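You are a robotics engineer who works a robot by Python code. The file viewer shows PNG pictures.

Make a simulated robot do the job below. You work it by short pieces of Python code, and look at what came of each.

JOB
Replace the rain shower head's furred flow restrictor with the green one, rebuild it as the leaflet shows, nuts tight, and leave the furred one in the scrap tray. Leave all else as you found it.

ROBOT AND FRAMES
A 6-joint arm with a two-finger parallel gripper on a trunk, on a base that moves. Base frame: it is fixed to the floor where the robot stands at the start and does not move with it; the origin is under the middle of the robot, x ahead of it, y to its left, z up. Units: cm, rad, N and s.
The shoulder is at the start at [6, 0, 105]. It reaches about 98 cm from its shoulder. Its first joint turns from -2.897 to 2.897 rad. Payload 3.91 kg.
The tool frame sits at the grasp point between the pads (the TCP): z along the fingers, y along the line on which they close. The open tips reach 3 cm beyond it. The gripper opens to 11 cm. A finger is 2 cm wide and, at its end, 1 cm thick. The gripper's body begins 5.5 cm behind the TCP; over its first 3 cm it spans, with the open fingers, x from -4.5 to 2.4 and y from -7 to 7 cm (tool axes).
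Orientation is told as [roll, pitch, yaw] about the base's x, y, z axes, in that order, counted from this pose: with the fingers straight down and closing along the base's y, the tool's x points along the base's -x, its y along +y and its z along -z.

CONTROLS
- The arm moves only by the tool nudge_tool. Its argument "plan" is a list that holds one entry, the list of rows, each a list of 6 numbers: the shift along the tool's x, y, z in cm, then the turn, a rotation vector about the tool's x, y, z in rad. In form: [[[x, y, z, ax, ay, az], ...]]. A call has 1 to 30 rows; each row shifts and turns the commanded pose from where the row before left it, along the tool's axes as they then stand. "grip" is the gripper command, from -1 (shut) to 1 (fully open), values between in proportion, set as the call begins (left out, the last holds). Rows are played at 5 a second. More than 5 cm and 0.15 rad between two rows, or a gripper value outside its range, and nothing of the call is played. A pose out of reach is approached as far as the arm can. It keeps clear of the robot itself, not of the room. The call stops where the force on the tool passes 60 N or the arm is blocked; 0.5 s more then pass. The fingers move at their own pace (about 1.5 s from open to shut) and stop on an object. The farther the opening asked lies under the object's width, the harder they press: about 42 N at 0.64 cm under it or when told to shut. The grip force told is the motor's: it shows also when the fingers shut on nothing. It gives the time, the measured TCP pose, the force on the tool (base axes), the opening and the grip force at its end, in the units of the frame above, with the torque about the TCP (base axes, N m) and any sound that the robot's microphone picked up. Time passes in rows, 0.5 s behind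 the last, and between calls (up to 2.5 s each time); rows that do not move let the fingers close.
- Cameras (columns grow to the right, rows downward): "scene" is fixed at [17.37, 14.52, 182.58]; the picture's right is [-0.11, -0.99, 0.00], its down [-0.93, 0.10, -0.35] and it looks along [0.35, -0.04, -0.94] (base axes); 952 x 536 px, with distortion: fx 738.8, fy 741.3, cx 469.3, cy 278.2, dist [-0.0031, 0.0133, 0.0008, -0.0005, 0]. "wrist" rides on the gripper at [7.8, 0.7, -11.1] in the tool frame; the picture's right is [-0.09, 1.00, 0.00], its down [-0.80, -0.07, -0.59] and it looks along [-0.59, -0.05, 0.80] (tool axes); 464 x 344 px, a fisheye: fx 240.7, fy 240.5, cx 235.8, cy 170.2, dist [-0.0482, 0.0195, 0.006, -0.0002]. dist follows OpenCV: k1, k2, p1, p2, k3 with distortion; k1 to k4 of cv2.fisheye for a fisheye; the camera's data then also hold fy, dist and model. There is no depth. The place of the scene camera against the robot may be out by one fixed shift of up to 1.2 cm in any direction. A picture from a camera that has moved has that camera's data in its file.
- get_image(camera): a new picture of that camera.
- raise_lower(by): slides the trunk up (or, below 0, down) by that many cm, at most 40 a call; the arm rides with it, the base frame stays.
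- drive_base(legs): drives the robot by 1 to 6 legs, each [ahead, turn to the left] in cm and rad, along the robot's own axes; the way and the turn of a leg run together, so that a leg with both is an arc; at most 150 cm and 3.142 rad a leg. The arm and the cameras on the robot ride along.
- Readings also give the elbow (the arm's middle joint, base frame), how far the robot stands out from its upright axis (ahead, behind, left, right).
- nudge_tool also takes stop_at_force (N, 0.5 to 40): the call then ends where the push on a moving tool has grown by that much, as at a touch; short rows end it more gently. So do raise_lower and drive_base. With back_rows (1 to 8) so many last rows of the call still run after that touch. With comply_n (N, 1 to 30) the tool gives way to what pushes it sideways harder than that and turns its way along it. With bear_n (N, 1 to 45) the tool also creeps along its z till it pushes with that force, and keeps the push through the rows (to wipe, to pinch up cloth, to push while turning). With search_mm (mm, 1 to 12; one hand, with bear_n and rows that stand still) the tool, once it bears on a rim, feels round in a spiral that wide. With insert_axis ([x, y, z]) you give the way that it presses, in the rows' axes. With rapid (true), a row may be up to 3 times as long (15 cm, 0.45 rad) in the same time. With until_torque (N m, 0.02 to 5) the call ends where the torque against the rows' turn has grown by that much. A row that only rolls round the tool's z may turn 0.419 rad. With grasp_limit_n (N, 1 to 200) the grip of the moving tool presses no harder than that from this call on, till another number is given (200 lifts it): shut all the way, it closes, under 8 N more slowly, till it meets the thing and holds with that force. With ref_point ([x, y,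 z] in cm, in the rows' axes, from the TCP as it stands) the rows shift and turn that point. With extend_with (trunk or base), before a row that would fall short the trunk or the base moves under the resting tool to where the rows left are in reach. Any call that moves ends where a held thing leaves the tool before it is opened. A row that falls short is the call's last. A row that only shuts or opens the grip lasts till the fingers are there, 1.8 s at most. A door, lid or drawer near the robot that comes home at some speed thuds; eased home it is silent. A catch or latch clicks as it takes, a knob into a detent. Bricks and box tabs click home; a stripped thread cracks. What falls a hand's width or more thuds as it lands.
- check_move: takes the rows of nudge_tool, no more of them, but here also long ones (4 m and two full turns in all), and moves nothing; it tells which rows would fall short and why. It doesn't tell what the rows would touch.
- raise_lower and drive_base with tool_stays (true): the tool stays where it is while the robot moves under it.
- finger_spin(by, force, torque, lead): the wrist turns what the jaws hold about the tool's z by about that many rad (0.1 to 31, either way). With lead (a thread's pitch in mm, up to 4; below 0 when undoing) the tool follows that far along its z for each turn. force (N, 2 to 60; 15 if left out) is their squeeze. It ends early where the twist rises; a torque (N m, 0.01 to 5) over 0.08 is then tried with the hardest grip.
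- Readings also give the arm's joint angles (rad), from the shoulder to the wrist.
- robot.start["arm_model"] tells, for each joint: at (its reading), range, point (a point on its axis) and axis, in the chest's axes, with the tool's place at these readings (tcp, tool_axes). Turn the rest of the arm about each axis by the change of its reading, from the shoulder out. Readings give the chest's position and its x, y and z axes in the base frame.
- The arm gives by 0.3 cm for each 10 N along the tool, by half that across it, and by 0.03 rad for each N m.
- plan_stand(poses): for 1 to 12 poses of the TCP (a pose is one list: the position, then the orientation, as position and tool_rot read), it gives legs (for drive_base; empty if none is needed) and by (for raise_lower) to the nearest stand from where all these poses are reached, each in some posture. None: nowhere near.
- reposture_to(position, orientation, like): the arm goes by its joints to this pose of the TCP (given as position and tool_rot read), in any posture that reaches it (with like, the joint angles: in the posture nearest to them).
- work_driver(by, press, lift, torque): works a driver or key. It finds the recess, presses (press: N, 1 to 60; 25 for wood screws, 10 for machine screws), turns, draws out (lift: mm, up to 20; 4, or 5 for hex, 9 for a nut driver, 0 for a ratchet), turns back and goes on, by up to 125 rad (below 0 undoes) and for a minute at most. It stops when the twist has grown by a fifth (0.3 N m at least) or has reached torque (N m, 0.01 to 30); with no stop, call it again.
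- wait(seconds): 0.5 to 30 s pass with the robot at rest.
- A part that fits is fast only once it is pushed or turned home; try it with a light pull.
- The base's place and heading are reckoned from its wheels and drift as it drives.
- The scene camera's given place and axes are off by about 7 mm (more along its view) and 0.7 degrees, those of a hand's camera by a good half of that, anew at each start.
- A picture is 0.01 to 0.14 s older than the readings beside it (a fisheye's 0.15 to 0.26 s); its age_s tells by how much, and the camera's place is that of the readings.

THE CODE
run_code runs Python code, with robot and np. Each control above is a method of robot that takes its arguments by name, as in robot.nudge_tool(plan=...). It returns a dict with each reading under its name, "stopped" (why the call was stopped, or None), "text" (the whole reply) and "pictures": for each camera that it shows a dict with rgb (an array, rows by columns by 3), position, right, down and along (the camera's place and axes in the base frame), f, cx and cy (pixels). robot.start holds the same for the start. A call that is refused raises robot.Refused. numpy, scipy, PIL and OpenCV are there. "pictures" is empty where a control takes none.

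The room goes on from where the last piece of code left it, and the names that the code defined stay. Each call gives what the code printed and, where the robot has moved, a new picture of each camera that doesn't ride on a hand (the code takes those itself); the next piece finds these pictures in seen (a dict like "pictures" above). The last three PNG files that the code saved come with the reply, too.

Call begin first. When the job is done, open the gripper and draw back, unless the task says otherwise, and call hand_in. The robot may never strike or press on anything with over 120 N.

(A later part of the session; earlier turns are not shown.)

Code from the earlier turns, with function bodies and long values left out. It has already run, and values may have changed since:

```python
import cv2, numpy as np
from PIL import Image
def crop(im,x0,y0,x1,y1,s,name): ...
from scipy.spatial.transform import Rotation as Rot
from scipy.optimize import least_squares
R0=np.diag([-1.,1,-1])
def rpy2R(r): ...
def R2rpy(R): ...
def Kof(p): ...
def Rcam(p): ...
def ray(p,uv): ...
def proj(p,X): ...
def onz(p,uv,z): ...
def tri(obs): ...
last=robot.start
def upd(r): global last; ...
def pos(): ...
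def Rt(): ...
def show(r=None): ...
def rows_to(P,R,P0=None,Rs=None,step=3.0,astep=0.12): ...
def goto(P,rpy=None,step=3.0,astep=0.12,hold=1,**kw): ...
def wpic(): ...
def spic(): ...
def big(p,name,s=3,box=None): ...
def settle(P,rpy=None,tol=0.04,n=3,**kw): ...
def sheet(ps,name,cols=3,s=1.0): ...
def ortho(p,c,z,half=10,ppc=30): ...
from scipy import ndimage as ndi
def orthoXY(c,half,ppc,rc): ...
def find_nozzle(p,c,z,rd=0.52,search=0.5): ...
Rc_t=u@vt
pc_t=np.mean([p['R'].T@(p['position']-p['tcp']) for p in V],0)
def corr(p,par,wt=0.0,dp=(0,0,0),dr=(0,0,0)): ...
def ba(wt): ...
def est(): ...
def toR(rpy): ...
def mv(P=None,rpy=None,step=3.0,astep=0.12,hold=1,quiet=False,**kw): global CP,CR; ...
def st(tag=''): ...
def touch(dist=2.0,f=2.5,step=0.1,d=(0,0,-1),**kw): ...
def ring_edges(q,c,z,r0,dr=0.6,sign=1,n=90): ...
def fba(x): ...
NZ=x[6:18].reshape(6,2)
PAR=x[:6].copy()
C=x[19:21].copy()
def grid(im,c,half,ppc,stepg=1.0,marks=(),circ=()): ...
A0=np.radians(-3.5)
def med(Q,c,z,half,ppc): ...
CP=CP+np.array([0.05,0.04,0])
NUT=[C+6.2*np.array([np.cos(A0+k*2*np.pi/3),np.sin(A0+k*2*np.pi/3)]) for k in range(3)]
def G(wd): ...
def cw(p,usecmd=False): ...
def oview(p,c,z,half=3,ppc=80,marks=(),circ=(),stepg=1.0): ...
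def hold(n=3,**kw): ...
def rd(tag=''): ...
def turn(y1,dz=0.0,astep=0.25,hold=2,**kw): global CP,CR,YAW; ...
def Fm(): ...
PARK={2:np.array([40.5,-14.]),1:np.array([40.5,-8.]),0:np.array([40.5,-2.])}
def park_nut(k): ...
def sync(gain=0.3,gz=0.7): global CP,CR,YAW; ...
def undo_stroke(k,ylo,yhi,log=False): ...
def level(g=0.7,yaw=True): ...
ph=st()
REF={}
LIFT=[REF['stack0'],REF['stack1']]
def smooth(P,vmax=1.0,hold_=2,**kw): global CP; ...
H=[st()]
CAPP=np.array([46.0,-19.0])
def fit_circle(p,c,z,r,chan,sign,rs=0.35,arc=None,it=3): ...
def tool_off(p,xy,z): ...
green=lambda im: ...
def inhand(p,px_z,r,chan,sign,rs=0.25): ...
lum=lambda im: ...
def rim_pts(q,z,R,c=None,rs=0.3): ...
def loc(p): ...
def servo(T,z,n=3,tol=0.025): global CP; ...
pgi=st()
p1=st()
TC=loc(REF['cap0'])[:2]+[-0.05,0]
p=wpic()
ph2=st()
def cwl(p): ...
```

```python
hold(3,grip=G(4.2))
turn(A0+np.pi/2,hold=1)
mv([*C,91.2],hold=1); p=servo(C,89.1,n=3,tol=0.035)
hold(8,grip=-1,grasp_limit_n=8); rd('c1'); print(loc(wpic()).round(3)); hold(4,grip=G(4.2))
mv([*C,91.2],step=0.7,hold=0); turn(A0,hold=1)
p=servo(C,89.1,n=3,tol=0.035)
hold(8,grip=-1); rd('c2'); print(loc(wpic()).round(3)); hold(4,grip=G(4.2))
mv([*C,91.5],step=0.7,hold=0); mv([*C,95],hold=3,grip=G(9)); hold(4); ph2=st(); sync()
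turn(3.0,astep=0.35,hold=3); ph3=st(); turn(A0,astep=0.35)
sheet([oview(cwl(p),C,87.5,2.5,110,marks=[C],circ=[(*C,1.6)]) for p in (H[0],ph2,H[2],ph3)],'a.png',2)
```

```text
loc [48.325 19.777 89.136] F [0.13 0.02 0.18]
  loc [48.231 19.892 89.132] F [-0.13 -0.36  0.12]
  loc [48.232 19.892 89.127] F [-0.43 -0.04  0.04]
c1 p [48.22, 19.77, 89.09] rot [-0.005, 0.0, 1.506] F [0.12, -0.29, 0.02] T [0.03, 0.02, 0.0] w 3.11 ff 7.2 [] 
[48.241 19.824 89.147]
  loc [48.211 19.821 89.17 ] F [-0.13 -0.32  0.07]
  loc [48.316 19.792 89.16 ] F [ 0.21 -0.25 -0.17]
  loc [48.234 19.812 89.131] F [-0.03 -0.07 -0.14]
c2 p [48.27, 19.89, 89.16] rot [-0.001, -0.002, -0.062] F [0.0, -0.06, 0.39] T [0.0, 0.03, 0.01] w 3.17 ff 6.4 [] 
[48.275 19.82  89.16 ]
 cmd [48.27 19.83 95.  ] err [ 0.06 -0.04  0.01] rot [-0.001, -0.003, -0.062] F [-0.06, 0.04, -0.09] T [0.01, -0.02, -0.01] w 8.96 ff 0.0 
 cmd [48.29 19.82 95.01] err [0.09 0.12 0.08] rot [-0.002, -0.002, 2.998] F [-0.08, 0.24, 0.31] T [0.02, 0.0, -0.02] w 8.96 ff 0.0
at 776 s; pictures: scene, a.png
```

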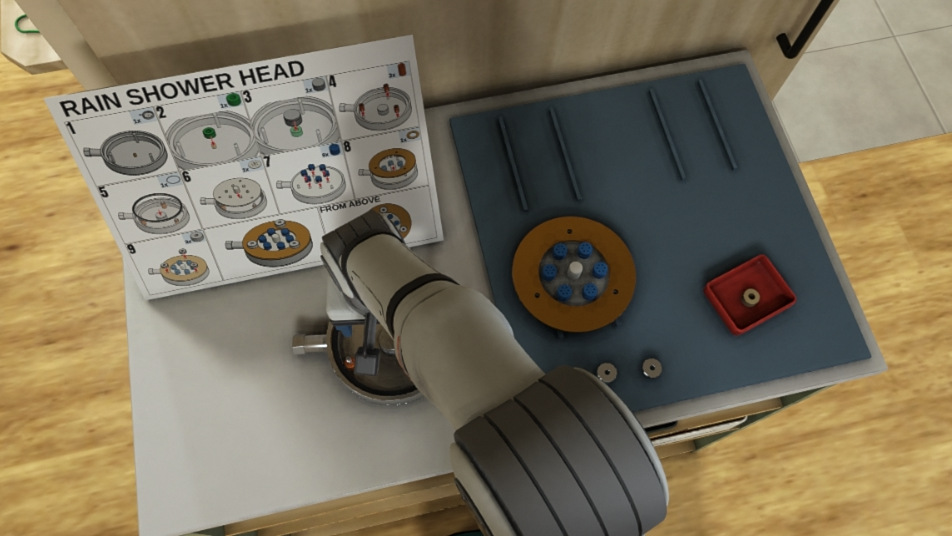

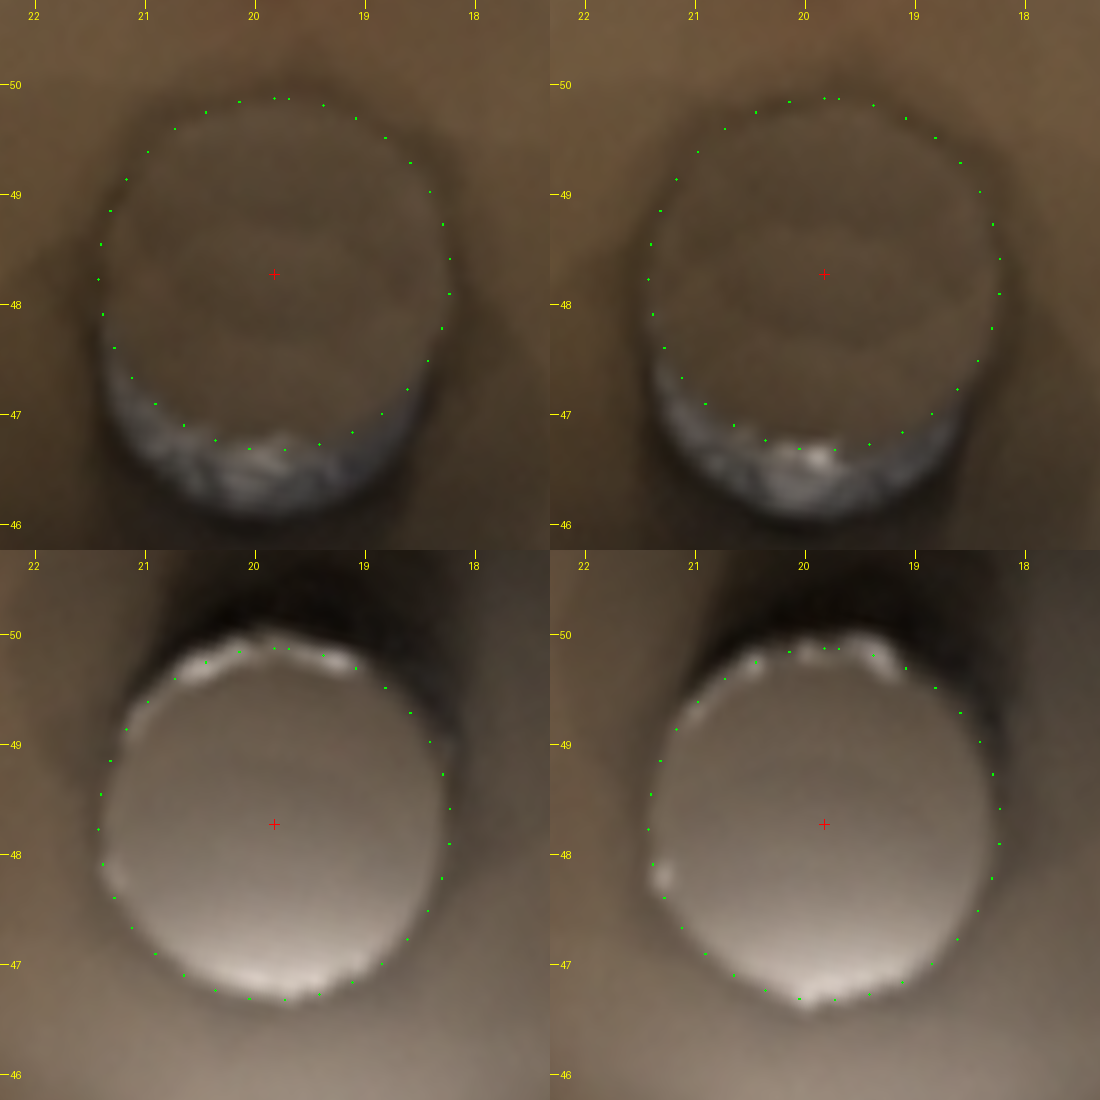

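```python
def toolcam(p):
    q=dict(p); q.pop('tcp',None); Rn=R0@Rc_t@Rot.from_rotvec(PAR[3:6]).as_matrix()
    q['position']=np.array([0,0,100.])+R0@(pc_t+PAR[:3]); q['right'],q['down'],q['along']=Rn.T; return q
redc=lambda im: im[...,0]-im[...,2]
def stackpose(p,h=3.1,verbose=True):
    q=toolcam(p); z=100-h
    e=ring_edges(q,np.zeros(2),z,8.4,dr=0.5,n=180); P=onz(q,e,z)[:,:2]
    s=least_squares(lambda x:np.linalg.norm(P-x[:2],axis=1)-x[2],[0,0,8.4],loss='cauchy',f_scale=0.03)
    k=8.396/s.x[2]; cam=q['position']; z=cam[2]-(cam[2]-z)*k; c=cam[:2]+(s.x[:2]-cam[:2])*k
    hs=[fit_circle(q,c+6.2*np.array([np.cos(a),np.sin(a)]),z,0.35,redc,1,rs=0.25) for a in np.radians([120,240])]
    hc=np.array([x[0] for x in hs]); v=hc[0]-hc[1]; yaw=-np.arctan2(v[0],v[1])
    nz=np.array([find_nozzle(q,c+3.465*np.array([np.cos(a),np.sin(a)]),z+1.215,search=0.3)[1] for a in np.radians([90,150,210,270])])
    nom=3.465*np.array([[np.cos(a),np.sin(a)] for a in np.radians([90,150,210,270])])
    if verbose: print('ring',c.round(3),'h',round(100-z,3),'yaw',round(yaw,4),'holes',(hc-c).round(3).tolist(),[round(x[1],2) for x in hs],'noz',(nz-nom-c).round(2).tolist())
    return c,100-z,yaw
for p in LIFT[3:]+[REF['rail_grip'],REF['rail_open']]: stackpose(p)
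mv([*C,97.5],hold=0,grip=G(2.4)); RT=np.array([54.75,-5.98])
mv([*RT,97.5],hold=1); mv([*RT,94],hold=2); st(); sync(0.4); mv([*RT,92.9],hold=3); p=st(); sync(0.2,0.5)
c,h,yw=stackpose(p,5.4)
```

```text
ring [-0.027  0.002] h 3.098 yaw 0.0045 holes [[-3.105, 5.296], [-3.056, -5.318]] [np.float64(0.34), np.float64(0.34)] noz [[-0.03, 0.01], [-0.01, -0.01], [-0.01, -0.01], [0.01, -0.01]]
ring [-0.026  0.002] h 3.103 yaw 0.0053 holes [[-3.107, 5.293], [-3.051, -5.326]] [np.float64(0.34), np.float64(0.33)] noz [[-0.03, 0.01], [-0.01, -0.01], [0.01, -0.01], [0.01, -0.01]]
ring [-0.028  0.002] h 3.106 yaw 0.0049 holes [[-3.104, 5.289], [-3.052, -5.325]] [np.float64(0.35), np.float64(0.33)] noz [[-0.01, 0.01], [-0.01, -0.01], [0.01, -0.01], [0.01, -0.01]]
ring [-0.026  0.002] h 3.108 yaw 0.0056 holes [[-3.107, 5.292], [-3.047, -5.328]] [np.float64(0.34), np.float64(0.34)] noz [[-0.03, 0.01], [-0.01, -0.01], [0.01, -0.01], [0.01, -0.01]]
ring [-0.029  0.006] h 3.117 yaw 0.0045 holes [[-3.102, 5.292], [-3.055, -5.337]] [np.float64(0.33), np.float64(0.33)] noz [[-0.01, 0.01], [-0.01, -0.01], [0.01, -0.03], [0.03, -0.01]]
Traceback (most recent call last):
  File "code51", line 17, in <module>
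    for p in LIFT[3:]+[REF['rail_grip'],REF['rail_open']]: stackpose(p)
                                                           ~~~~~~~~~^^^
  File "code51", line 8, in stackpose
    e=ring_edges(q,np.zeros(2),z,8.4,dr=0.5,n=180); P=onz(q,e,z)[:,:2]
                                                      ~~~^^^^^^^
  File "code2", line 26, in onz
    d=ray(p,uv); t=(z-p['position'][2])/d[:,2]; return p['position']+d*t[:,None]
  File "code2", line 17, in ray
    n=n.reshape(-1,2); d=np.c_[n,np.ones(len(n))]@Rcam(p).T
      ^^^^^^^^^
AttributeError: 'NoneType' object has no attribute 'reshape'
at 776 s; pictures: none, as the robot has not moved
```

```python
def ring_edges(q,c,z,r0,dr=0.6,sign=1,n=90):
    im=q['rgb'].astype(np.float32); sat=(im[...,0]-im[...,2])/(im[...,0]+10)
    out=[]; rr=np.arange(-dr,dr,0.02)+r0
    for a in np.linspace(0,2*np.pi,n,endpoint=False):
        u=np.array([np.cos(a),np.sin(a)])
        if sign*np.dot(u,q['position'][:2]-(c+u*r0))>-0.5: continue
        uv=proj(q,np.c_[c+rr[:,None]*u,np.full(len(rr),z)])
        if uv.min()<2 or uv[:,0].max()>460 or uv[:,1].max()>180: continue
        s=ndi.map_coordinates(sat,[uv[:,1],uv[:,0]],order=1)
        B=ndi.map_coordinates(im[...,2],[uv[:,1],uv[:,0]],order=3)
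        i0,i1=(s[:8].mean(),s[-8:].mean())[::sign]
        if i0<0.6 or i1>0.42 or i1<-0.4: continue
        g=sign*ndi.gaussian_filter1d(B,4,order=1); i=g.argmax()
        if 8<i<len(rr)-8: out.append(uv[i])
    return np.array(out)
for p in [LIFT[0],LIFT[-1],REF['rail_grip'],REF['rail_open']]: stackpose(p)
mv([*C,97.5],hold=0,grip=G(2.4)); RT=np.array([54.75,-5.98])
mv([*RT,97.5],hold=1); mv([*RT,94],hold=2); st(); sync(0.4); mv([*RT,92.9],hold=3); p=st(); sync(0.2,0.5)
c,h,yw=stackpose(p,5.4)
```

```text
ring [-0.026  0.004] h 3.098 yaw 0.0046 holes [[-3.088, 5.37], [-3.039, -5.355]] [np.float64(0.42), np.float64(0.4)] noz [[-0.03, -0.01], [-0.01, -0.01], [-0.01, -0.01], [0.01, -0.01]]
ring [-0.026  0.004] h 3.11 yaw 0.0045 holes [[-3.107, 5.291], [-3.059, -5.332]] [np.float64(0.33), np.float64(0.33)] noz [[-0.01, 0.01], [-0.01, -0.01], [0.01, -0.01], [0.01, -0.01]]
ring [-0.045 -0.022] h 3.17 yaw 0.0035 holes [[-3.054, 5.342], [-3.017, -5.332]] [np.float64(0.34), np.float64(0.34)] noz [[0.05, 0.05], [0.03, 0.01], [0.05, -0.01], [0.07, -0.01]]
ring [ 0.059 -0.023] h 3.151 yaw 0.0046 holes [[-3.068, 5.339], [-3.02, -5.317]] [np.float64(0.34), np.float64(0.34)] noz [[0.01, 0.05], [0.01, 0.01], [0.03, -0.01], [0.05, 0.01]]
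 cmd [54.75 -5.98 94.  ] err [-0.02 -0.04  0.05] rot [0.002, 0.003, -0.059] F [0.35, -0.19, -0.73] T [0.01, -0.01, 0.02] w 2.64 ff 0.1 
 cmd [54.75 -5.98 92.9 ] err [-0.05  0.14 -0.04] rot [0.003, -0.002, -0.06] F [0.29, 0.24, -0.12] T [0.02, -0.01, -0.04] w 2.36 ff 0.1 
ring [ 0.081 -0.039] h 5.439 yaw 0.0026 holes [[-3.038, 5.373], [-3.01, -5.327]] [np.float64(0.34), np.float64(0.33)] noz [[0.07, 0.07], [0.05, 0.03], [0.05, 0.01], [0.09, 0.01]]
at 781 s; pictures: scene
```

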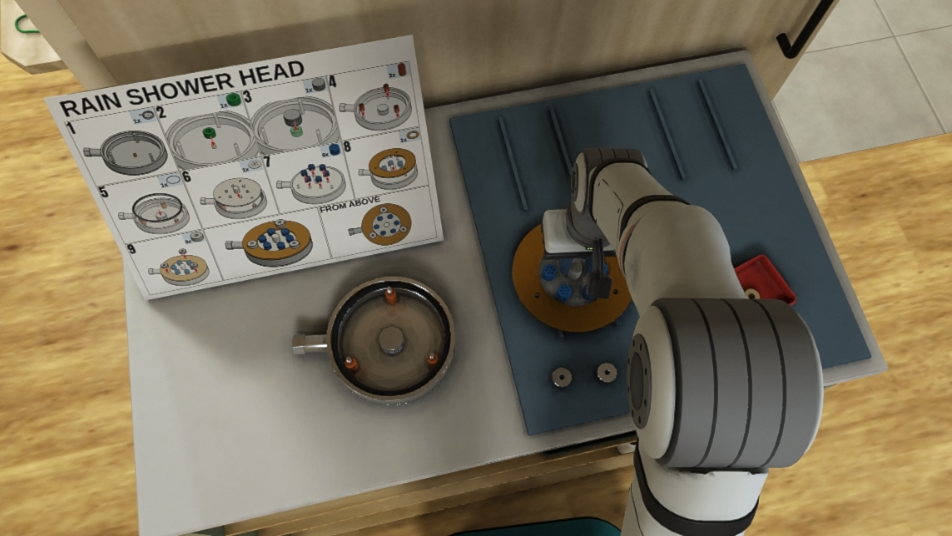

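```python
r=mv([RT[0]+0.05,RT[1],90.55],step=0.25,hold=3,stop_at_force=3); p=st(); stackpose(p)
assert not r['stopped']
hold(7,grip=-1,grasp_limit_n=40); rd('grip'); p=wpic(); stackpose(p)
mv(CP+[0,0,1.0],step=0.12,hold=2); rd('lift')
smooth([CP[0],CP[1],98.5],0.8); p=st(); stackpose(p)
smooth([*C,98.5],1.2); st(); smooth([*C,97.05],0.5,3); p=st(); stackpose(p)
sheet([LIFT[-1],p],'a.png',2,1.6)
```

```text
cmd [54.8  -5.98 90.55] err [0.08 0.02 0.03] rot [0.003, -0.002, -0.06] F [-0.05, 0.04, -0.18] T [-0.01, 0.0, -0.03] w 2.36 ff 0.0 
ring [-0.03   0.059] h 3.172 yaw 0.0033 holes [[-3.054, 5.364], [-3.019, -5.314]] [np.float64(0.34), np.float64(0.34)] noz [[0.05, 0.05], [0.03, 0.03], [0.05, 0.03], [0.05, 0.03]]
grip p [54.96, -6.01, 90.52] rot [0.002, 0.0, -0.06] F [-0.27, 0.17, 0.51] T [-0.07, -0.08, -0.01] w 1.69 ff 42.0 [] 
ring [-0.058 -0.025] h 3.16 yaw 0.0017 holes [[-3.024, 5.361], [-3.006, -5.319]] [np.float64(0.34), np.float64(0.34)] noz [[0.07, 0.05], [0.05, 0.03], [0.05, 0.01], [0.07, 0.01]]
lift p [54.84, -5.98, 91.47] rot [0.003, 0.0, -0.06] F [-0.26, 0.36, -7.28] T [-0.03, -0.01, 0.05] w 1.69 ff 42.1 [] 
 cmd [54.8  -5.98 98.5 ] err [ 0.11  0.08 -0.01] rot [0.003, 0.0, -0.06] F [-0.69, 0.47, -7.2] T [-0.01, -0.01, -0.02] w 1.69 ff 42.2 
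ring [-0.017  0.005] h 3.095 yaw 0.002 holes [[-3.098, 5.295], [-3.077, -5.305]] [np.float64(0.35), np.float64(0.35)] noz [[-0.01, 0.01], [-0.01, -0.01], [-0.01, -0.01], [-0.01, -0.01]]
 cmd [48.27 19.83 98.5 ] err [0.14 0.01 0.06] rot [0.003, -0.002, -0.06] F [-0.23, 0.29, -7.29] T [-0.02, -0.01, 0.01] w 1.69 ff 42.1 
 cmd [48.27 19.83 97.05] err [ 0.06 -0.06  0.09] rot [0.003, -0.002, -0.06] F [0.24, 0.04, -7.63] T [0.0, -0.01, 0.0] w 1.69 ff 42.4 
ring [-0.022  0.002] h 3.096 yaw 0.0005 holes [[-3.078, 5.305], [-3.073, -5.318]] [np.float64(0.33), np.float64(0.34)] noz [[-0.01, 0.01], [-0.01, -0.01], [-0.01, -0.01], [0.01, -0.01]]
at 800 s; pictures: scene, a.png
```

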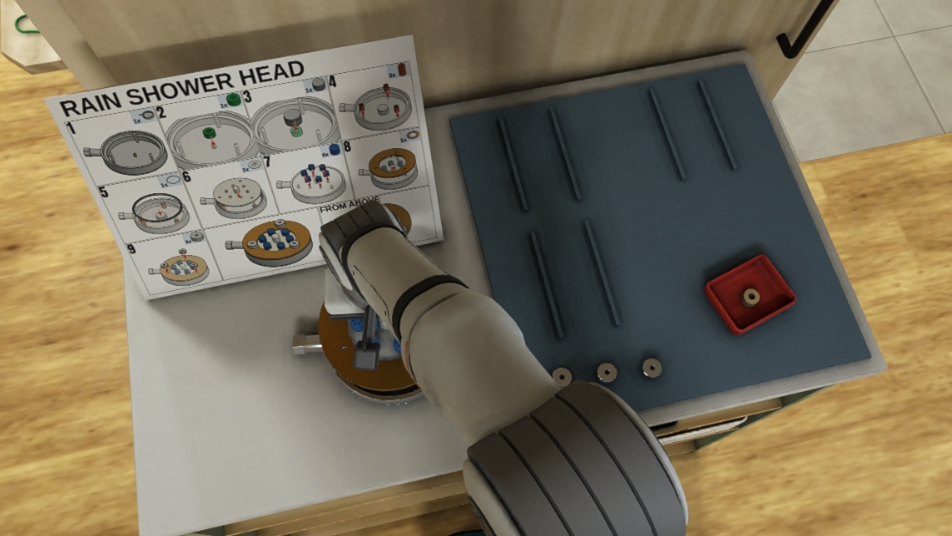

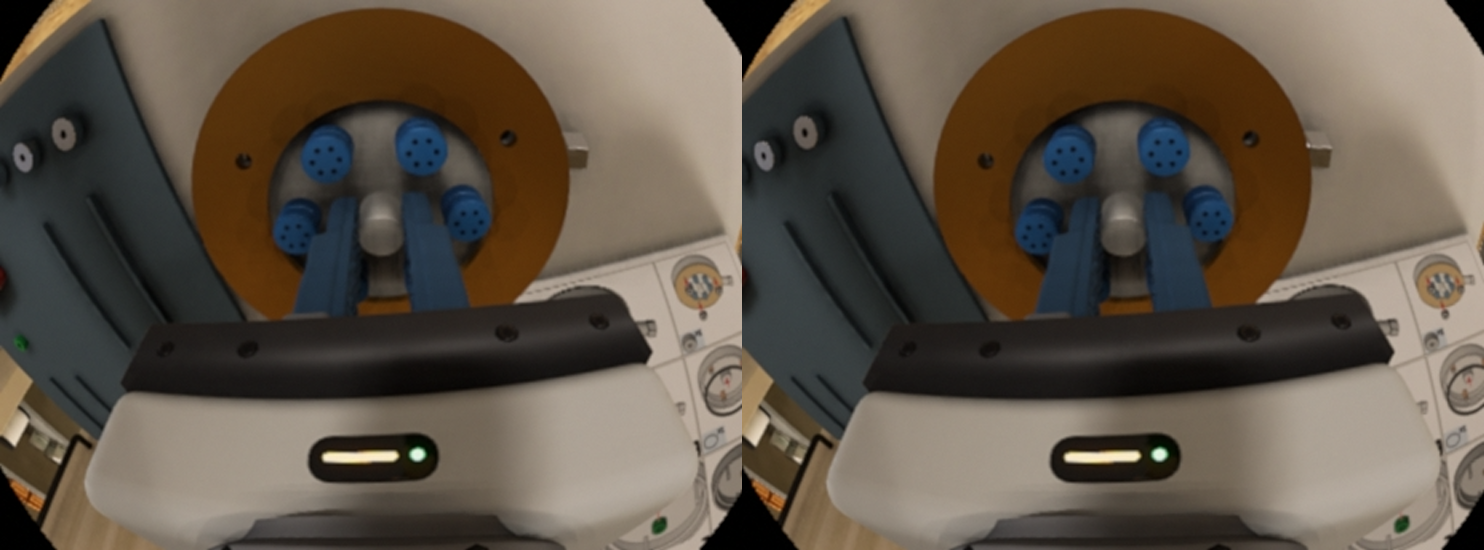

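```python
LB=np.array([62.6,11.7,85.6]); lu=np.array([np.cos(0.107)*0.5,np.sin(0.107)*0.5,0.866]); lv=np.array([-np.sin(0.107),np.cos(0.107),0]); ln=np.cross(lu,lv)
def bgmask():
    m=np.zeros((344,464),np.uint8)
    cv2.fillPoly(m,[np.array([(8,60),(55,12),(90,40),(112,110),(125,185),(92,195),(70,235),(30,240),(8,170)])],1)
    cv2.fillPoly(m,[np.array([(362,85),(410,85),(410,135),(362,135)])],2)
    cv2.fillPoly(m,[np.array([(400,165),(456,150),(456,270),(440,270),(430,225),(415,200)])],3)
    return m
BM=bgmask()
def gray(p):
    g=cv2.cvtColor(p['rgb'],cv2.COLOR_RGB2GRAY).astype(np.float32); g=np.log(g+8); g=g-cv2.GaussianBlur(g,(0,0),6)
    return np.clip(128+g*170,0,255).astype(np.uint8)
def relpose(ref,cur,qref=None,draw=False):
    qr=qref or cw(ref); qc=cw(cur); g0,g1=gray(ref),gray(cur)
    pts=[];reg=[]
    for k in (1,2,3):
        f=cv2.goodFeaturesToTrack(g0,25,0.06,5,mask=(BM==k).astype(np.uint8))
        if f is not None: pts+=list(f[:,0]); reg+=[k]*len(f)
    pts=np.array(pts,np.float32); reg=np.array(reg); d=ray(qr,pts); o=qr['position']
    t=np.where(reg==3,((LB-o)@ln)/(d@ln),(np.where(reg==1,86.6,87.5)-o[2])/d[:,2]); X3=o+d*t[:,None]
    init=proj(qc,X3).astype(np.float32)
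    p1,stt,err=cv2.calcOpticalFlowPyrLK(g0,g1,pts.reshape(-1,1,2),init.reshape(-1,1,2).copy(),winSize=(13,13),maxLevel=1,flags=cv2.OPTFLOW_USE_INITIAL_FLOW,criteria=(3,50,0.001))
    ok=stt[:,0]==1; p1=p1[:,0]
    def camx(x):
        q=dict(qc); q['position']=qc['position']+x[:3]; Rn=Rot.from_rotvec(x[3:]).as_matrix()@Rcam(qc); q['right'],q['down'],q['along']=Rn.T; return q
    s=least_squares(lambda x:np.r_[((proj(camx(x),X3[ok])-p1[ok])/0.2).ravel(),x[3:]/0.0005],np.zeros(6),loss='cauchy')
    q=camx(s.x); Rtool=Rcam(q)@Rot.from_rotvec(-PAR[3:6]).as_matrix()@Rc_t.T
    tcp=q['position']-Rtool@(pc_t+PAR[:3])
    return tcp,Rtool,np.median(abs(s.fun[:-3]))*0.2,ok.sum()
def stack_world(ref,cur,qref=None):
    tcp,Rtool,res,n=relpose(ref,cur,qref)
    c,h,yw=stackpose(cur,verbose=False)
    cen=tcp+Rtool@(R0.T@np.array([c[0],c[1],-(h+0.9)]))
    return cen,R2rpy(Rtool),yw,res,n
# anchor: LIFT[0] was seated
def anchored(p,tcp):
    q=cw(p); Rtool=Rcam(p)@Rc_t.T; q['position']=tcp+Rtool@(pc_t+PAR[:3]); return q
c,h,yw=stackpose(LIFT[0]); Rtool=Rcam(LIFT[0])@Rc_t.T
tcp0=np.r_[C,88.85]-Rtool@(R0.T@np.array([c[0],c[1],-h])); print(tcp0)
prev=LIFT[0]; qp=anchored(prev,tcp0); QL=[qp]
for p_ in LIFT[1:]:
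    tcp,Rt_,res,n=relpose(prev,p_,qp); print(tcp.round(3),R2rpy(Rt_).round(4),round(res,2),n, p_['cmd'][2])
    prev=p_; qp=anchored(p_,tcp); QL.append(qp)
print('now',relpose(LIFT[-1],p,QL[-1]))
```

```text
ring [-0.026  0.004] h 3.098 yaw 0.0046 holes [[-3.088, 5.37], [-3.039, -5.355]] [np.float64(0.42), np.float64(0.4)] noz [[-0.03, -0.01], [-0.01, -0.01], [-0.01, -0.01], [0.01, -0.01]]
[48.29975781 19.82105965 91.94798306]
[48.341 19.886 92.656] [-0.0003  0.001  -0.0624] 0.04 21 92.75000000000001
[48.295 19.922 93.059] [-0.0009 -0.0004 -0.0634] 0.03 23 93.15000000000002
[48.354 19.895 93.358] [-0.0005  0.0029 -0.0636] 0.04 24 93.55000000000003
[48.327 19.821 93.828] [-0.001   0.0026 -0.0626] 0.03 31 93.95000000000003
[48.345 19.763 94.66 ] [ 0.0004  0.0014 -0.0625] 0.05 26 94.55000000000003
[48.377 19.758 95.687] [ 0.0006  0.0006 -0.0624] 0.04 28 95.55000000000003
[48.31  19.847 97.16 ] [ 0.0001 -0.0009 -0.0622] 0.06 30 97.05000000000003
now (array([48.39942344, 19.73673063, 97.16873921]), array([[-0.99819695,  0.06001156,  0.00120999],
       [ 0.06001484,  0.99819331,  0.00288868],
       [-0.00103445,  0.00295609, -0.9999951 ]]), np.float64(0.02266165844518042), np.int64(37))
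at 800 s; pictures: none, as the robot has not moved
```

```python
def sloc(p):
    z=p['tcp'][2]; i=int(np.argmin([abs(q['position'][2]-11.12-z) for q in QL]))
    tcp,Rt_,res,n=relpose(LIFT[i],p,QL[i]); return tcp,R2rpy(Rt_),res
TS=np.array([48.295,19.822])
CP[:2]+=[0.08,-0.05]
smooth([*TS,94.6],0.4,3)
for i in range(5):
    mv([*TS,94.2 if i%2 else 94.1],step=0.2,hold=3,stop_at_force=3); p=wpic(); l,rp,res=sloc(p); print(l.round(3),rp.round(4),round(res,2),Fm())
    d=l[:2]-TS
    if np.abs(d).max()<0.03 or last['stopped']: break
    CP[:2]+=d*0.6
```

```text
[48.325 19.808 94.156] [ 0.003   0.0002 -0.0601] 0.05 [-0.18  0.21 -7.55]
at 804 s; pictures: scene
```

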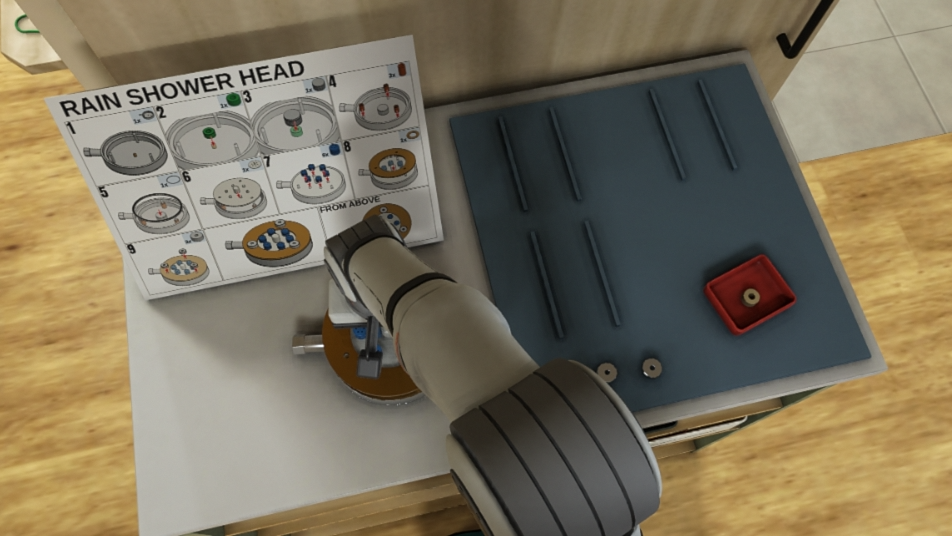

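```python
ims=[]
for i in range(7):
    r=mv(CP-[0,0,0.35],step=0.07,hold=2,stop_at_force=2.5,quiet=True); p=wpic(); l,rp,res=sloc(p); print(l.round(3),rp.round(4),Fm(),last['torque'],bool(r['stopped'])); ims.append(p['rgb'][:210,80:420])
    if r['stopped']: break
stackpose(p)
sheet(ims[-3:],'a.png',3,1.5)
```

```text
[48.391 19.828 93.862] [ 0.0028 -0.0004 -0.0603] [-0.49  0.08 -7.4 ] [0.01, 0.0, 0.03] False
[48.379 19.848 93.517] [ 0.0009  0.0024 -0.0605] [-1.48 -0.27 -6.76] [-0.04, 0.04, 0.01] False
[48.344 19.897 93.104] [ 0.0016  0.0002 -0.0609] [-1.2 -0.7 -7.6] [-0.05, 0.05, 0.0] True
ring [-0.022  0.002] h 3.091 yaw 0.0001 holes [[-3.078, 5.306], [-3.076, -5.314]] [np.float64(0.35), np.float64(0.34)] noz [[-0.01, -0.01], [-0.01, -0.01], [-0.01, -0.01], [-0.01, -0.01]]
at 809 s; pictures: scene, a.png
```

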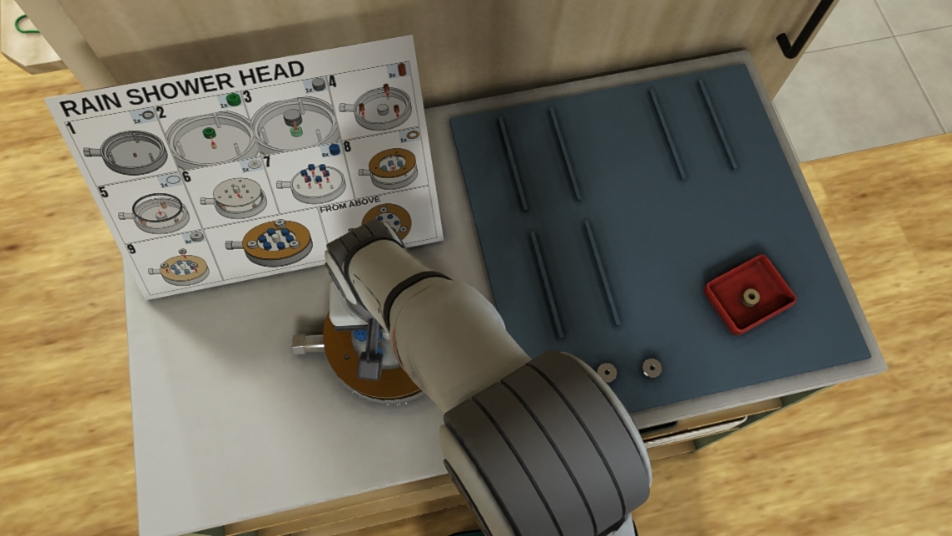

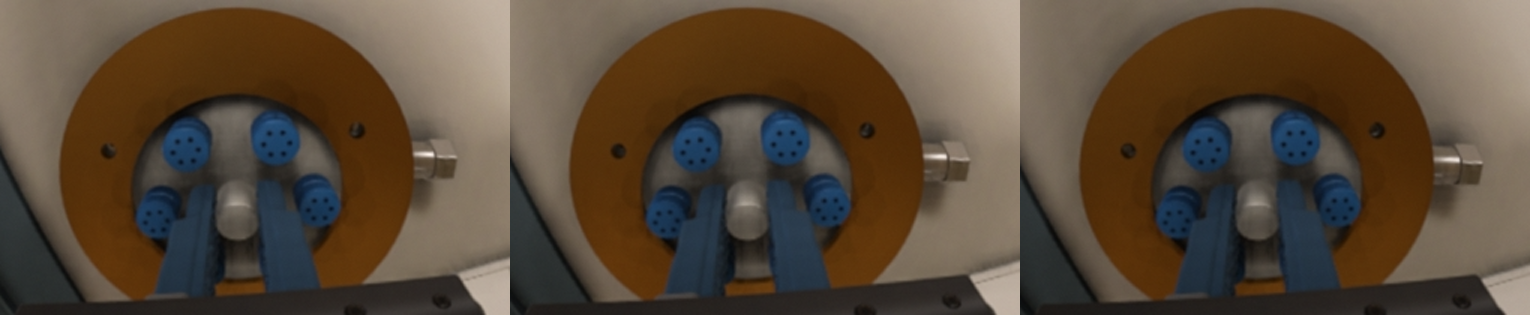

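```python
mv(CP+[-0.05,-0.04,0],hold=2); rd()
for i in range(5):
    r=mv(CP-[0,0,0.3],step=0.07,hold=2,stop_at_force=3.5,quiet=True); p=wpic(); l,rp,res=sloc(p); print(l.round(3),rp.round(4),Fm(),last['torque'],bool(r['stopped'])); ims.append(p['rgb'][:210,80:420])
    if r['stopped']: break
stackpose(p)
sheet([LIFT[0]['rgb'][:210,80:420],ims[-1]],'a.png',2,2.2)
```

```text
p [48.28, 19.73, 93.14] rot [0.003, -0.002, -0.06] F [-0.44, 0.46, -7.74] T [0.02, -0.01, -0.02] w 1.69 ff 42.3 [] 
[48.268 19.885 92.785] [ 0.0021 -0.0015 -0.0604] [ 0.24 -0.15 -7.54] [-0.02, 0.03, 0.01] False
[48.297 19.813 92.535] [ 0.0022 -0.0014 -0.0603] [-0.14 -0.14 -7.98] [0.0, -0.02, 0.0] False
[48.327 19.854 92.29 ] [ 0.0028 -0.0009 -0.0594] [-0.43  0.15 -7.69] [0.04, -0.02, 0.04] False
[48.3   19.889 91.954] [ 0.0015 -0.0004 -0.0594] [ 0.06 -0.5  -6.07] [-0.03, 0.01, 0.02] True
ring [-0.024  0.   ] h 3.092 yaw 0.0004 holes [[-3.071, 5.335], [-3.066, -5.331]] [np.float64(0.41), np.float64(0.39)] noz [[-0.01, -0.01], [0.01, 0.01], [-0.01, 0.01], [-0.01, -0.01]]
at 816 s; pictures: scene, a.png
```

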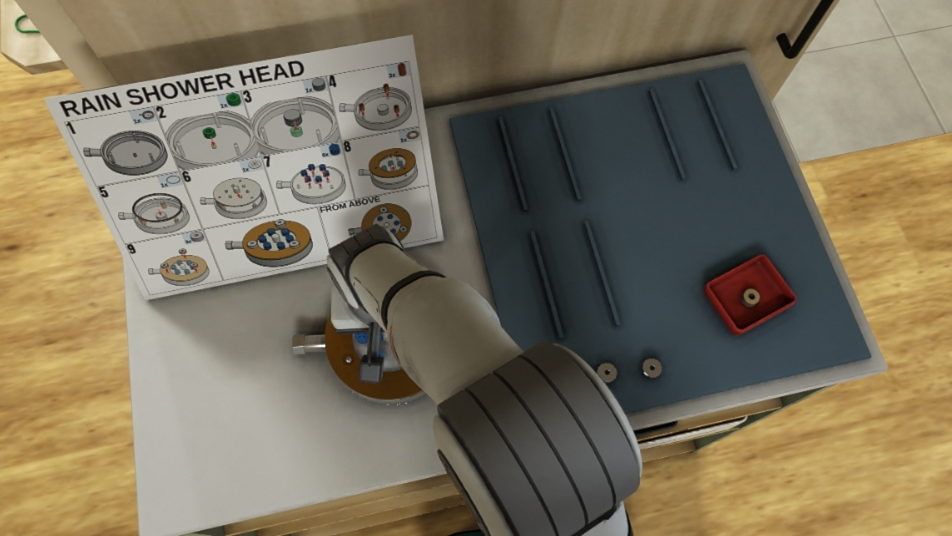

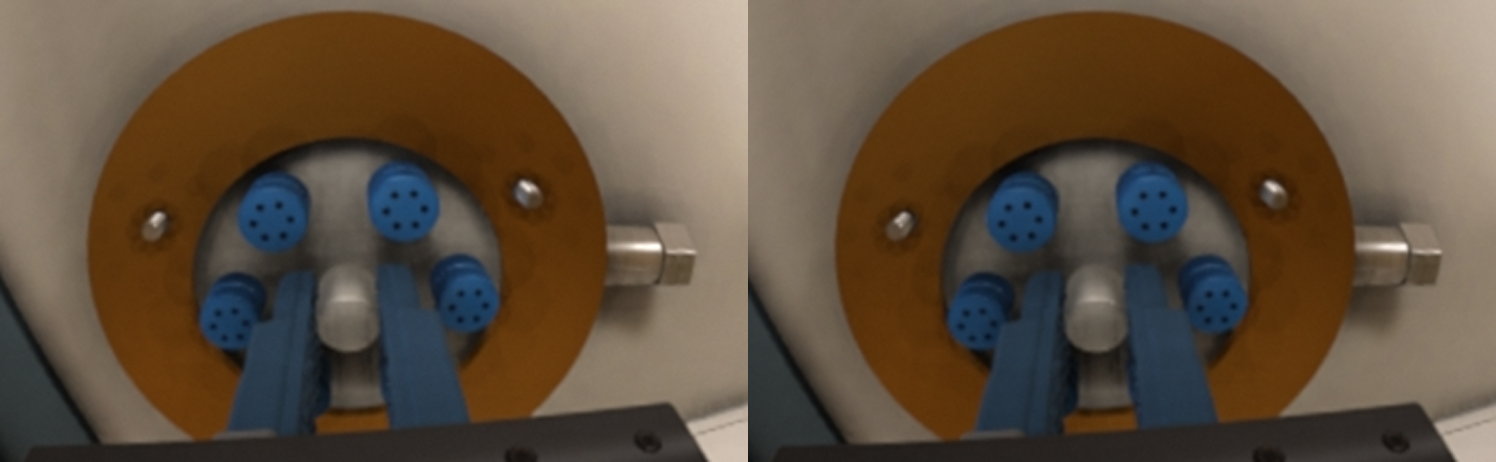

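```python
mv(CP+[0,-0.04,0.04],hold=2); rd(); print(sloc(wpic())[0].round(3))
for i in range(8):
    mv(CP-[0,0,0.08],hold=3); rd('down')
    if Fm()[2]>0.5: break
print(sloc(wpic())[0].round(3))
hold(4,grip=G(2.4)); mv(CP+[0,0,3],step=0.4,hold=1,stop_at_force=4); mv([*C,98],hold=3,grip=G(6)); hold(3); p=st(); sync(0.4,0.8)
sheet([oview(q,C,88.85,9.5,39,marks=NUT,circ=[(*C,8.4),(*C,4.8)]) for q in (ph,p)],'a.png',2)
```

```text
p [48.23, 19.82, 91.93] rot [0.003, -0.002, -0.06] F [0.19, -0.68, -7.65] T [-0.01, 0.0, 0.0] w 1.69 ff 42.2 [] 
[48.271 19.9   91.974]
down p [48.27, 19.82, 91.9] rot [0.002, -0.002, -0.06] F [-0.17, -0.93, -6.45] T [-0.03, -0.02, 0.08] w 1.69 ff 42.2 [] 
down p [48.25, 19.81, 91.86] rot [0.001, 0.002, -0.058] F [0.4, 0.33, -5.01] T [-0.01, -0.18, 0.01] w 1.69 ff 41.8 [] 
down p [48.27, 19.81, 91.86] rot [0.003, 0.001, -0.06] F [-1.31, -0.54, -2.56] T [0.04, -0.11, 0.0] w 1.69 ff 41.8 [] 
down p [48.26, 19.81, 91.86] rot [0.003, 0.001, -0.06] F [-0.67, 0.02, 0.78] T [-0.32, -0.09, -0.13] w 1.69 ff 41.9 [] 
[48.268 19.859 91.94 ]
 cmd [48.27 19.83 98.  ] err [ 0.07  0.05 -0.05] rot [0.003, 0.002, -0.06] F [-0.24, -0.21, 0.19] T [0.04, -0.03, -0.02] w 5.99 ff 0.1
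at 826 s; pictures: scene, a.png
```

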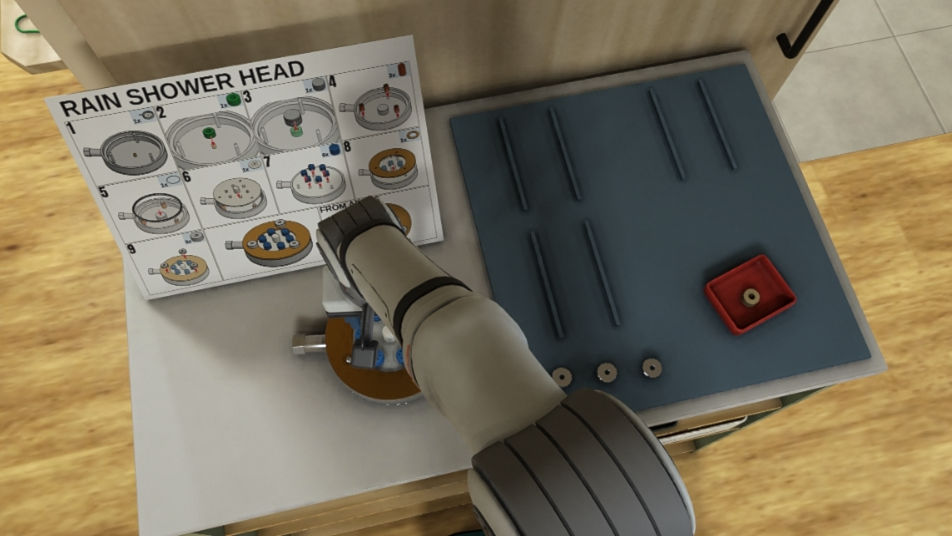

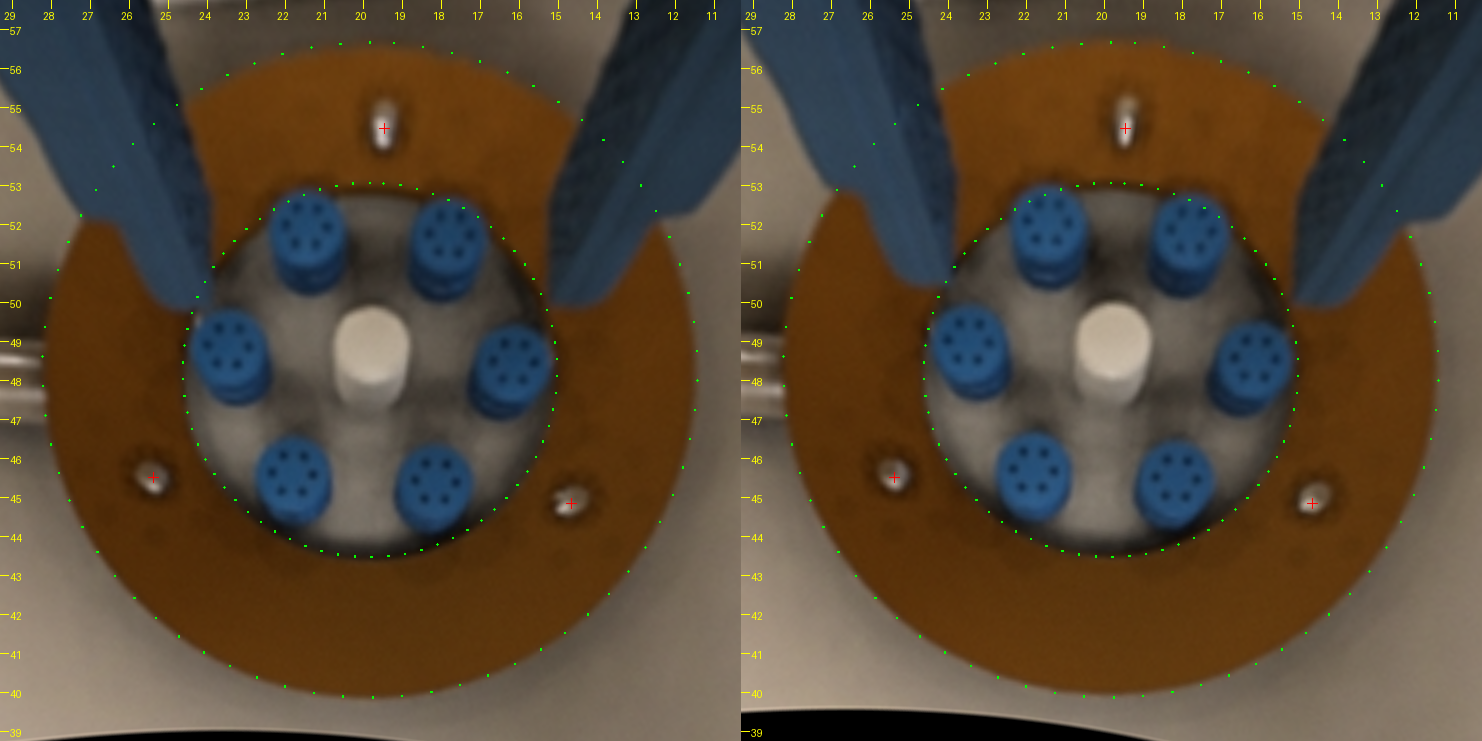

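```python
def nut_on_mat(p,c):
    cc,rf,res=fit_circle(p,c,87.25,1.25,lambda im:im[...,0]-0.8*im[...,2],-1,rs=0.4)
    return cc,rf,res
def pick_nut(k):
    mv([CP[0],CP[1],97.5],hold=0,grip=G(3.6)); mv([*PARK[k],97.5],hold=0); turn(0,hold=0); mv([*PARK[k],92.5],hold=3); p=wpic(); sync(0.4,0.6); level(0.6)
    c,rf,res=nut_on_mat(p,PARK[k]); print('nut at',c.round(2),round(rf,2),round(res,3))
    assert np.linalg.norm(c-PARK[k])<0.35 and abs(rf-1.27)<0.12
    turn(np.pi/2,hold=1); mv([*c,91],hold=2); sync(0.3,0.4)
    r=mv([*c,89.15],step=0.3,hold=2,stop_at_force=3); assert not r['stopped']
    hold(8,grip=-1,grasp_limit_n=8); hold(3,grip=G(3.3))
    turn(0,hold=2)
    hold(8,grip=-1,grasp_limit_n=22); pp=st('picked')
    mv(CP+[0,0,1.5],step=0.5,hold=0); mv([CP[0],CP[1],97.5],hold=2)
    return pp
def ringloc(p):
    q=cw(p); e=ring_edges(q,C,88.85,8.4,dr=0.5,n=180); P=onz(q,e,88.85)[:,:2]
    s=least_squares(lambda x:np.r_[(np.linalg.norm(P-x[:2],axis=1)-x[2])/0.04,(x[2]-8.396)/0.03],[*C,8.4],loss='cauchy')
    k=8.396/s.x[2]; cam=q['position']; camt=np.r_[C-(s.x[:2]-cam[:2])*k,88.85+(cam[2]-88.85)*k]
    return camt-Rcam(p)@Rc_t.T@(pc_t+PAR[:3])
def nozloc(p):
    q=cw(p); A=[]
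    for c in NZ:
        uv=proj(q,[*c,90.066])[0]
        if uv[1]<12 or uv[1]>178: continue
        sc,xy,a=find_nozzle(q,c,90.066,search=0.35)
        if sc>0.2: A.append((c,xy))
    A=np.array(A); d=A[:,1]-A[:,0]; m=np.median(d,0); ok=np.linalg.norm(d-m,axis=1)<0.08
    return q['position']-np.r_[d[ok].mean(0),0]-Rcam(p)@Rc_t.T@(pc_t+PAR[:3]),ok.sum()
pp=pick_nut(0)
mv([*NUT[0],97.5],hold=1); turn(3.2,astep=0.3); mv([*NUT[0],94],hold=3); p=st(); print(ringloc(p).round(3),NUT[0])
sheet([oview(toolcam(q),[0,0],100-1.9,2,130,marks=[(0,0)],circ=[(0,0,1.25),(0,0,.35)],stepg=.5) for q in (pp,p)],'a.png',2); big(p,'b.png',2)
```

```text
nut at [40.49 -1.85] 1.27 0.012
picked cmd [40.49 -1.85 89.15] err [0.02 0.03 0.03] rot [-0.005, -0.002, 0.002] F [0.0, -0.12, 0.57] T [0.03, -0.02, 0.04] w 2.48 ff 18.8 
 cmd [54.46 19.45 94.  ] err [-0.12  0.02 -0.07] rot [0.001, 0.001, -3.083] F [0.17, -0.15, -0.82] T [-0.01, -0.02, 0.0] w 2.48 ff 18.8 
[54.387 19.504 94.034] [54.45854928 19.4499253 ]
at 852 s; pictures: scene, a.png, b.png
```

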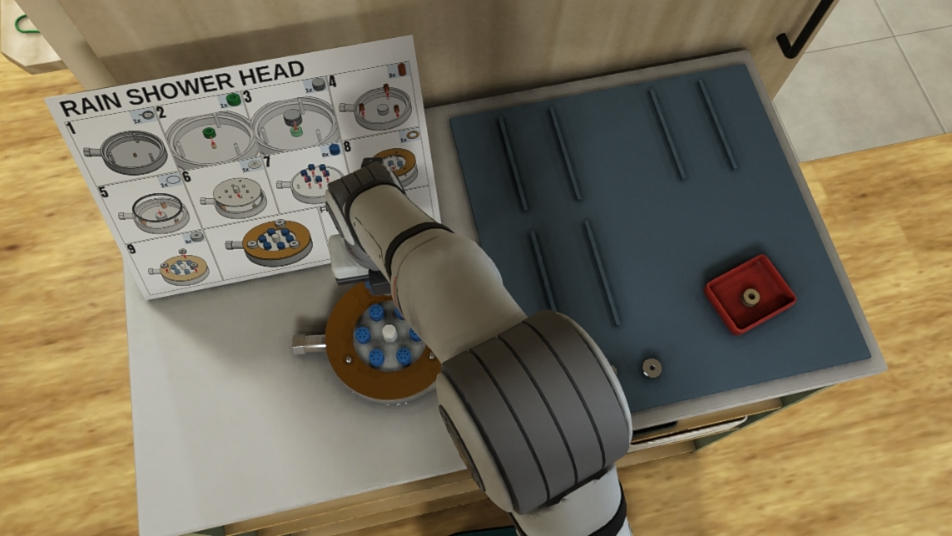

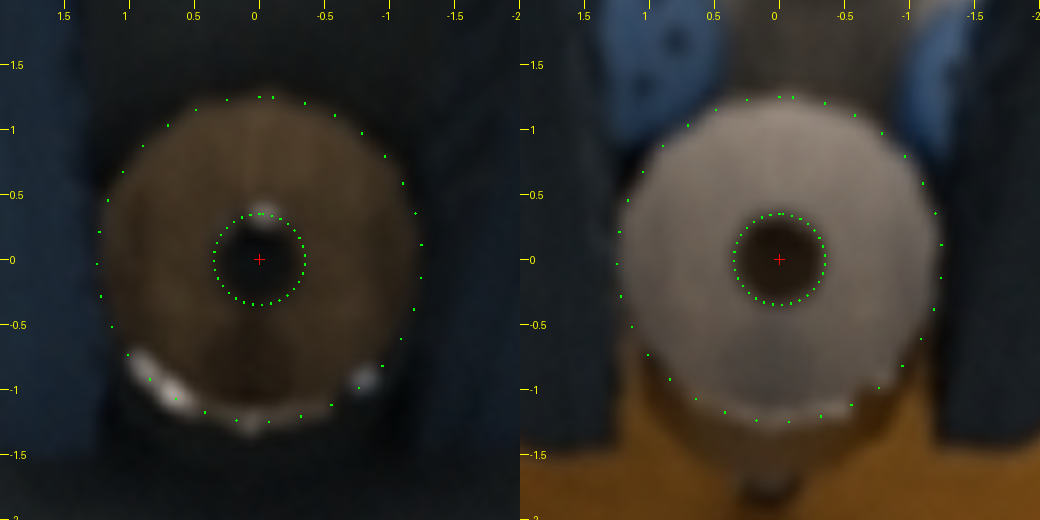

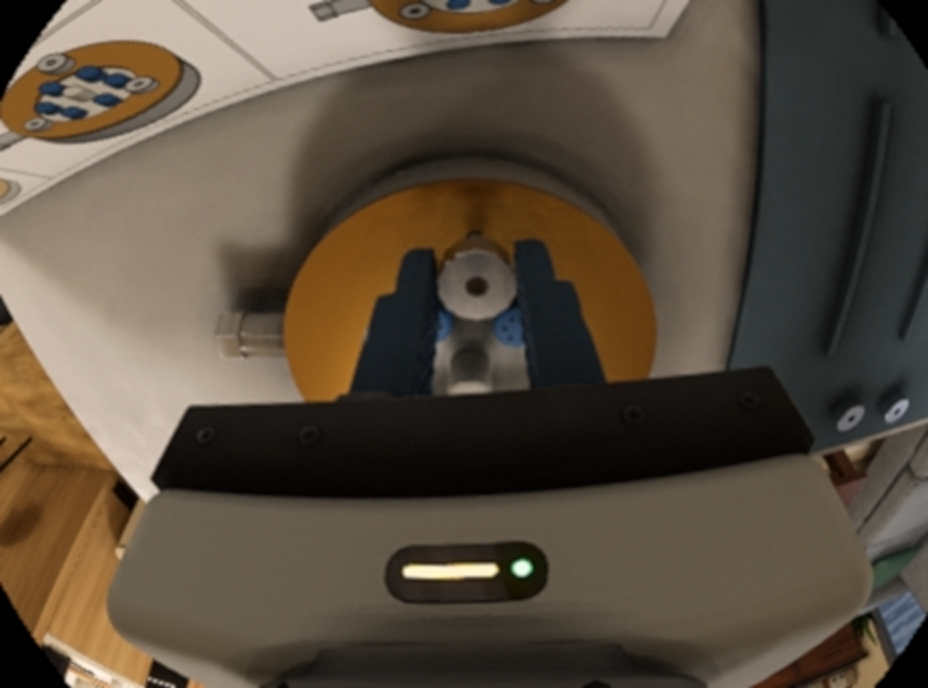

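```python
def servo_nut(k,z=93.25,n=4,tol=0.04):
    global CP
    T=NUT[k]
    for i in range(n):
        mv([*T,z+0.12*(i%2)],step=0.3,hold=3,stop_at_force=3); p=wpic(); l=ringloc(p); e=est()[0]; print('  loc',(l-[*T,0]).round(3),'est',(e-[*T,0]).round(2))
        d=l[:2]-T
        if np.abs(d).max()<tol or last['stopped']: break
        CP[:2]+=d*0.65
    return p
CP[:2]+=[-0.07,0.04]
servo_nut(0)
e=touch(1.3,f=3,step=0.07); p=wpic(); print(ringloc(p).round(3)); hold(3); rd()
big(p,'b.png',5,(150,80,330,200))
```

```text
loc [-1.4000e-02  6.4000e-02  9.3304e+01] est [-1.000e-02 -1.000e-01  9.328e+01]
  loc [ 5.200e-02 -3.800e-02  9.337e+01] est [-0.   -0.13 93.28]
  loc [-0.279 -0.19  92.989] est [ 4.00e-02 -1.10e-01  9.32e+01]
  loc [-8.600e-02 -8.900e-02  9.313e+01] est [ 0.16  0.   93.37]
touch True [54.49 19.57 93.23] F [1.0, -0.1, -1.2] T [-0.02, -0.04, 0.02] w 2.48
[54.296 19.487 93.044]
 p [54.48, 19.58, 93.24] rot [0.001, 0.001, -3.083] F [-0.05, -0.79, 0.12] T [0.03, 0.02, 0.0] w 2.48 ff 18.7 []
at 858 s; pictures: scene, b.png
```

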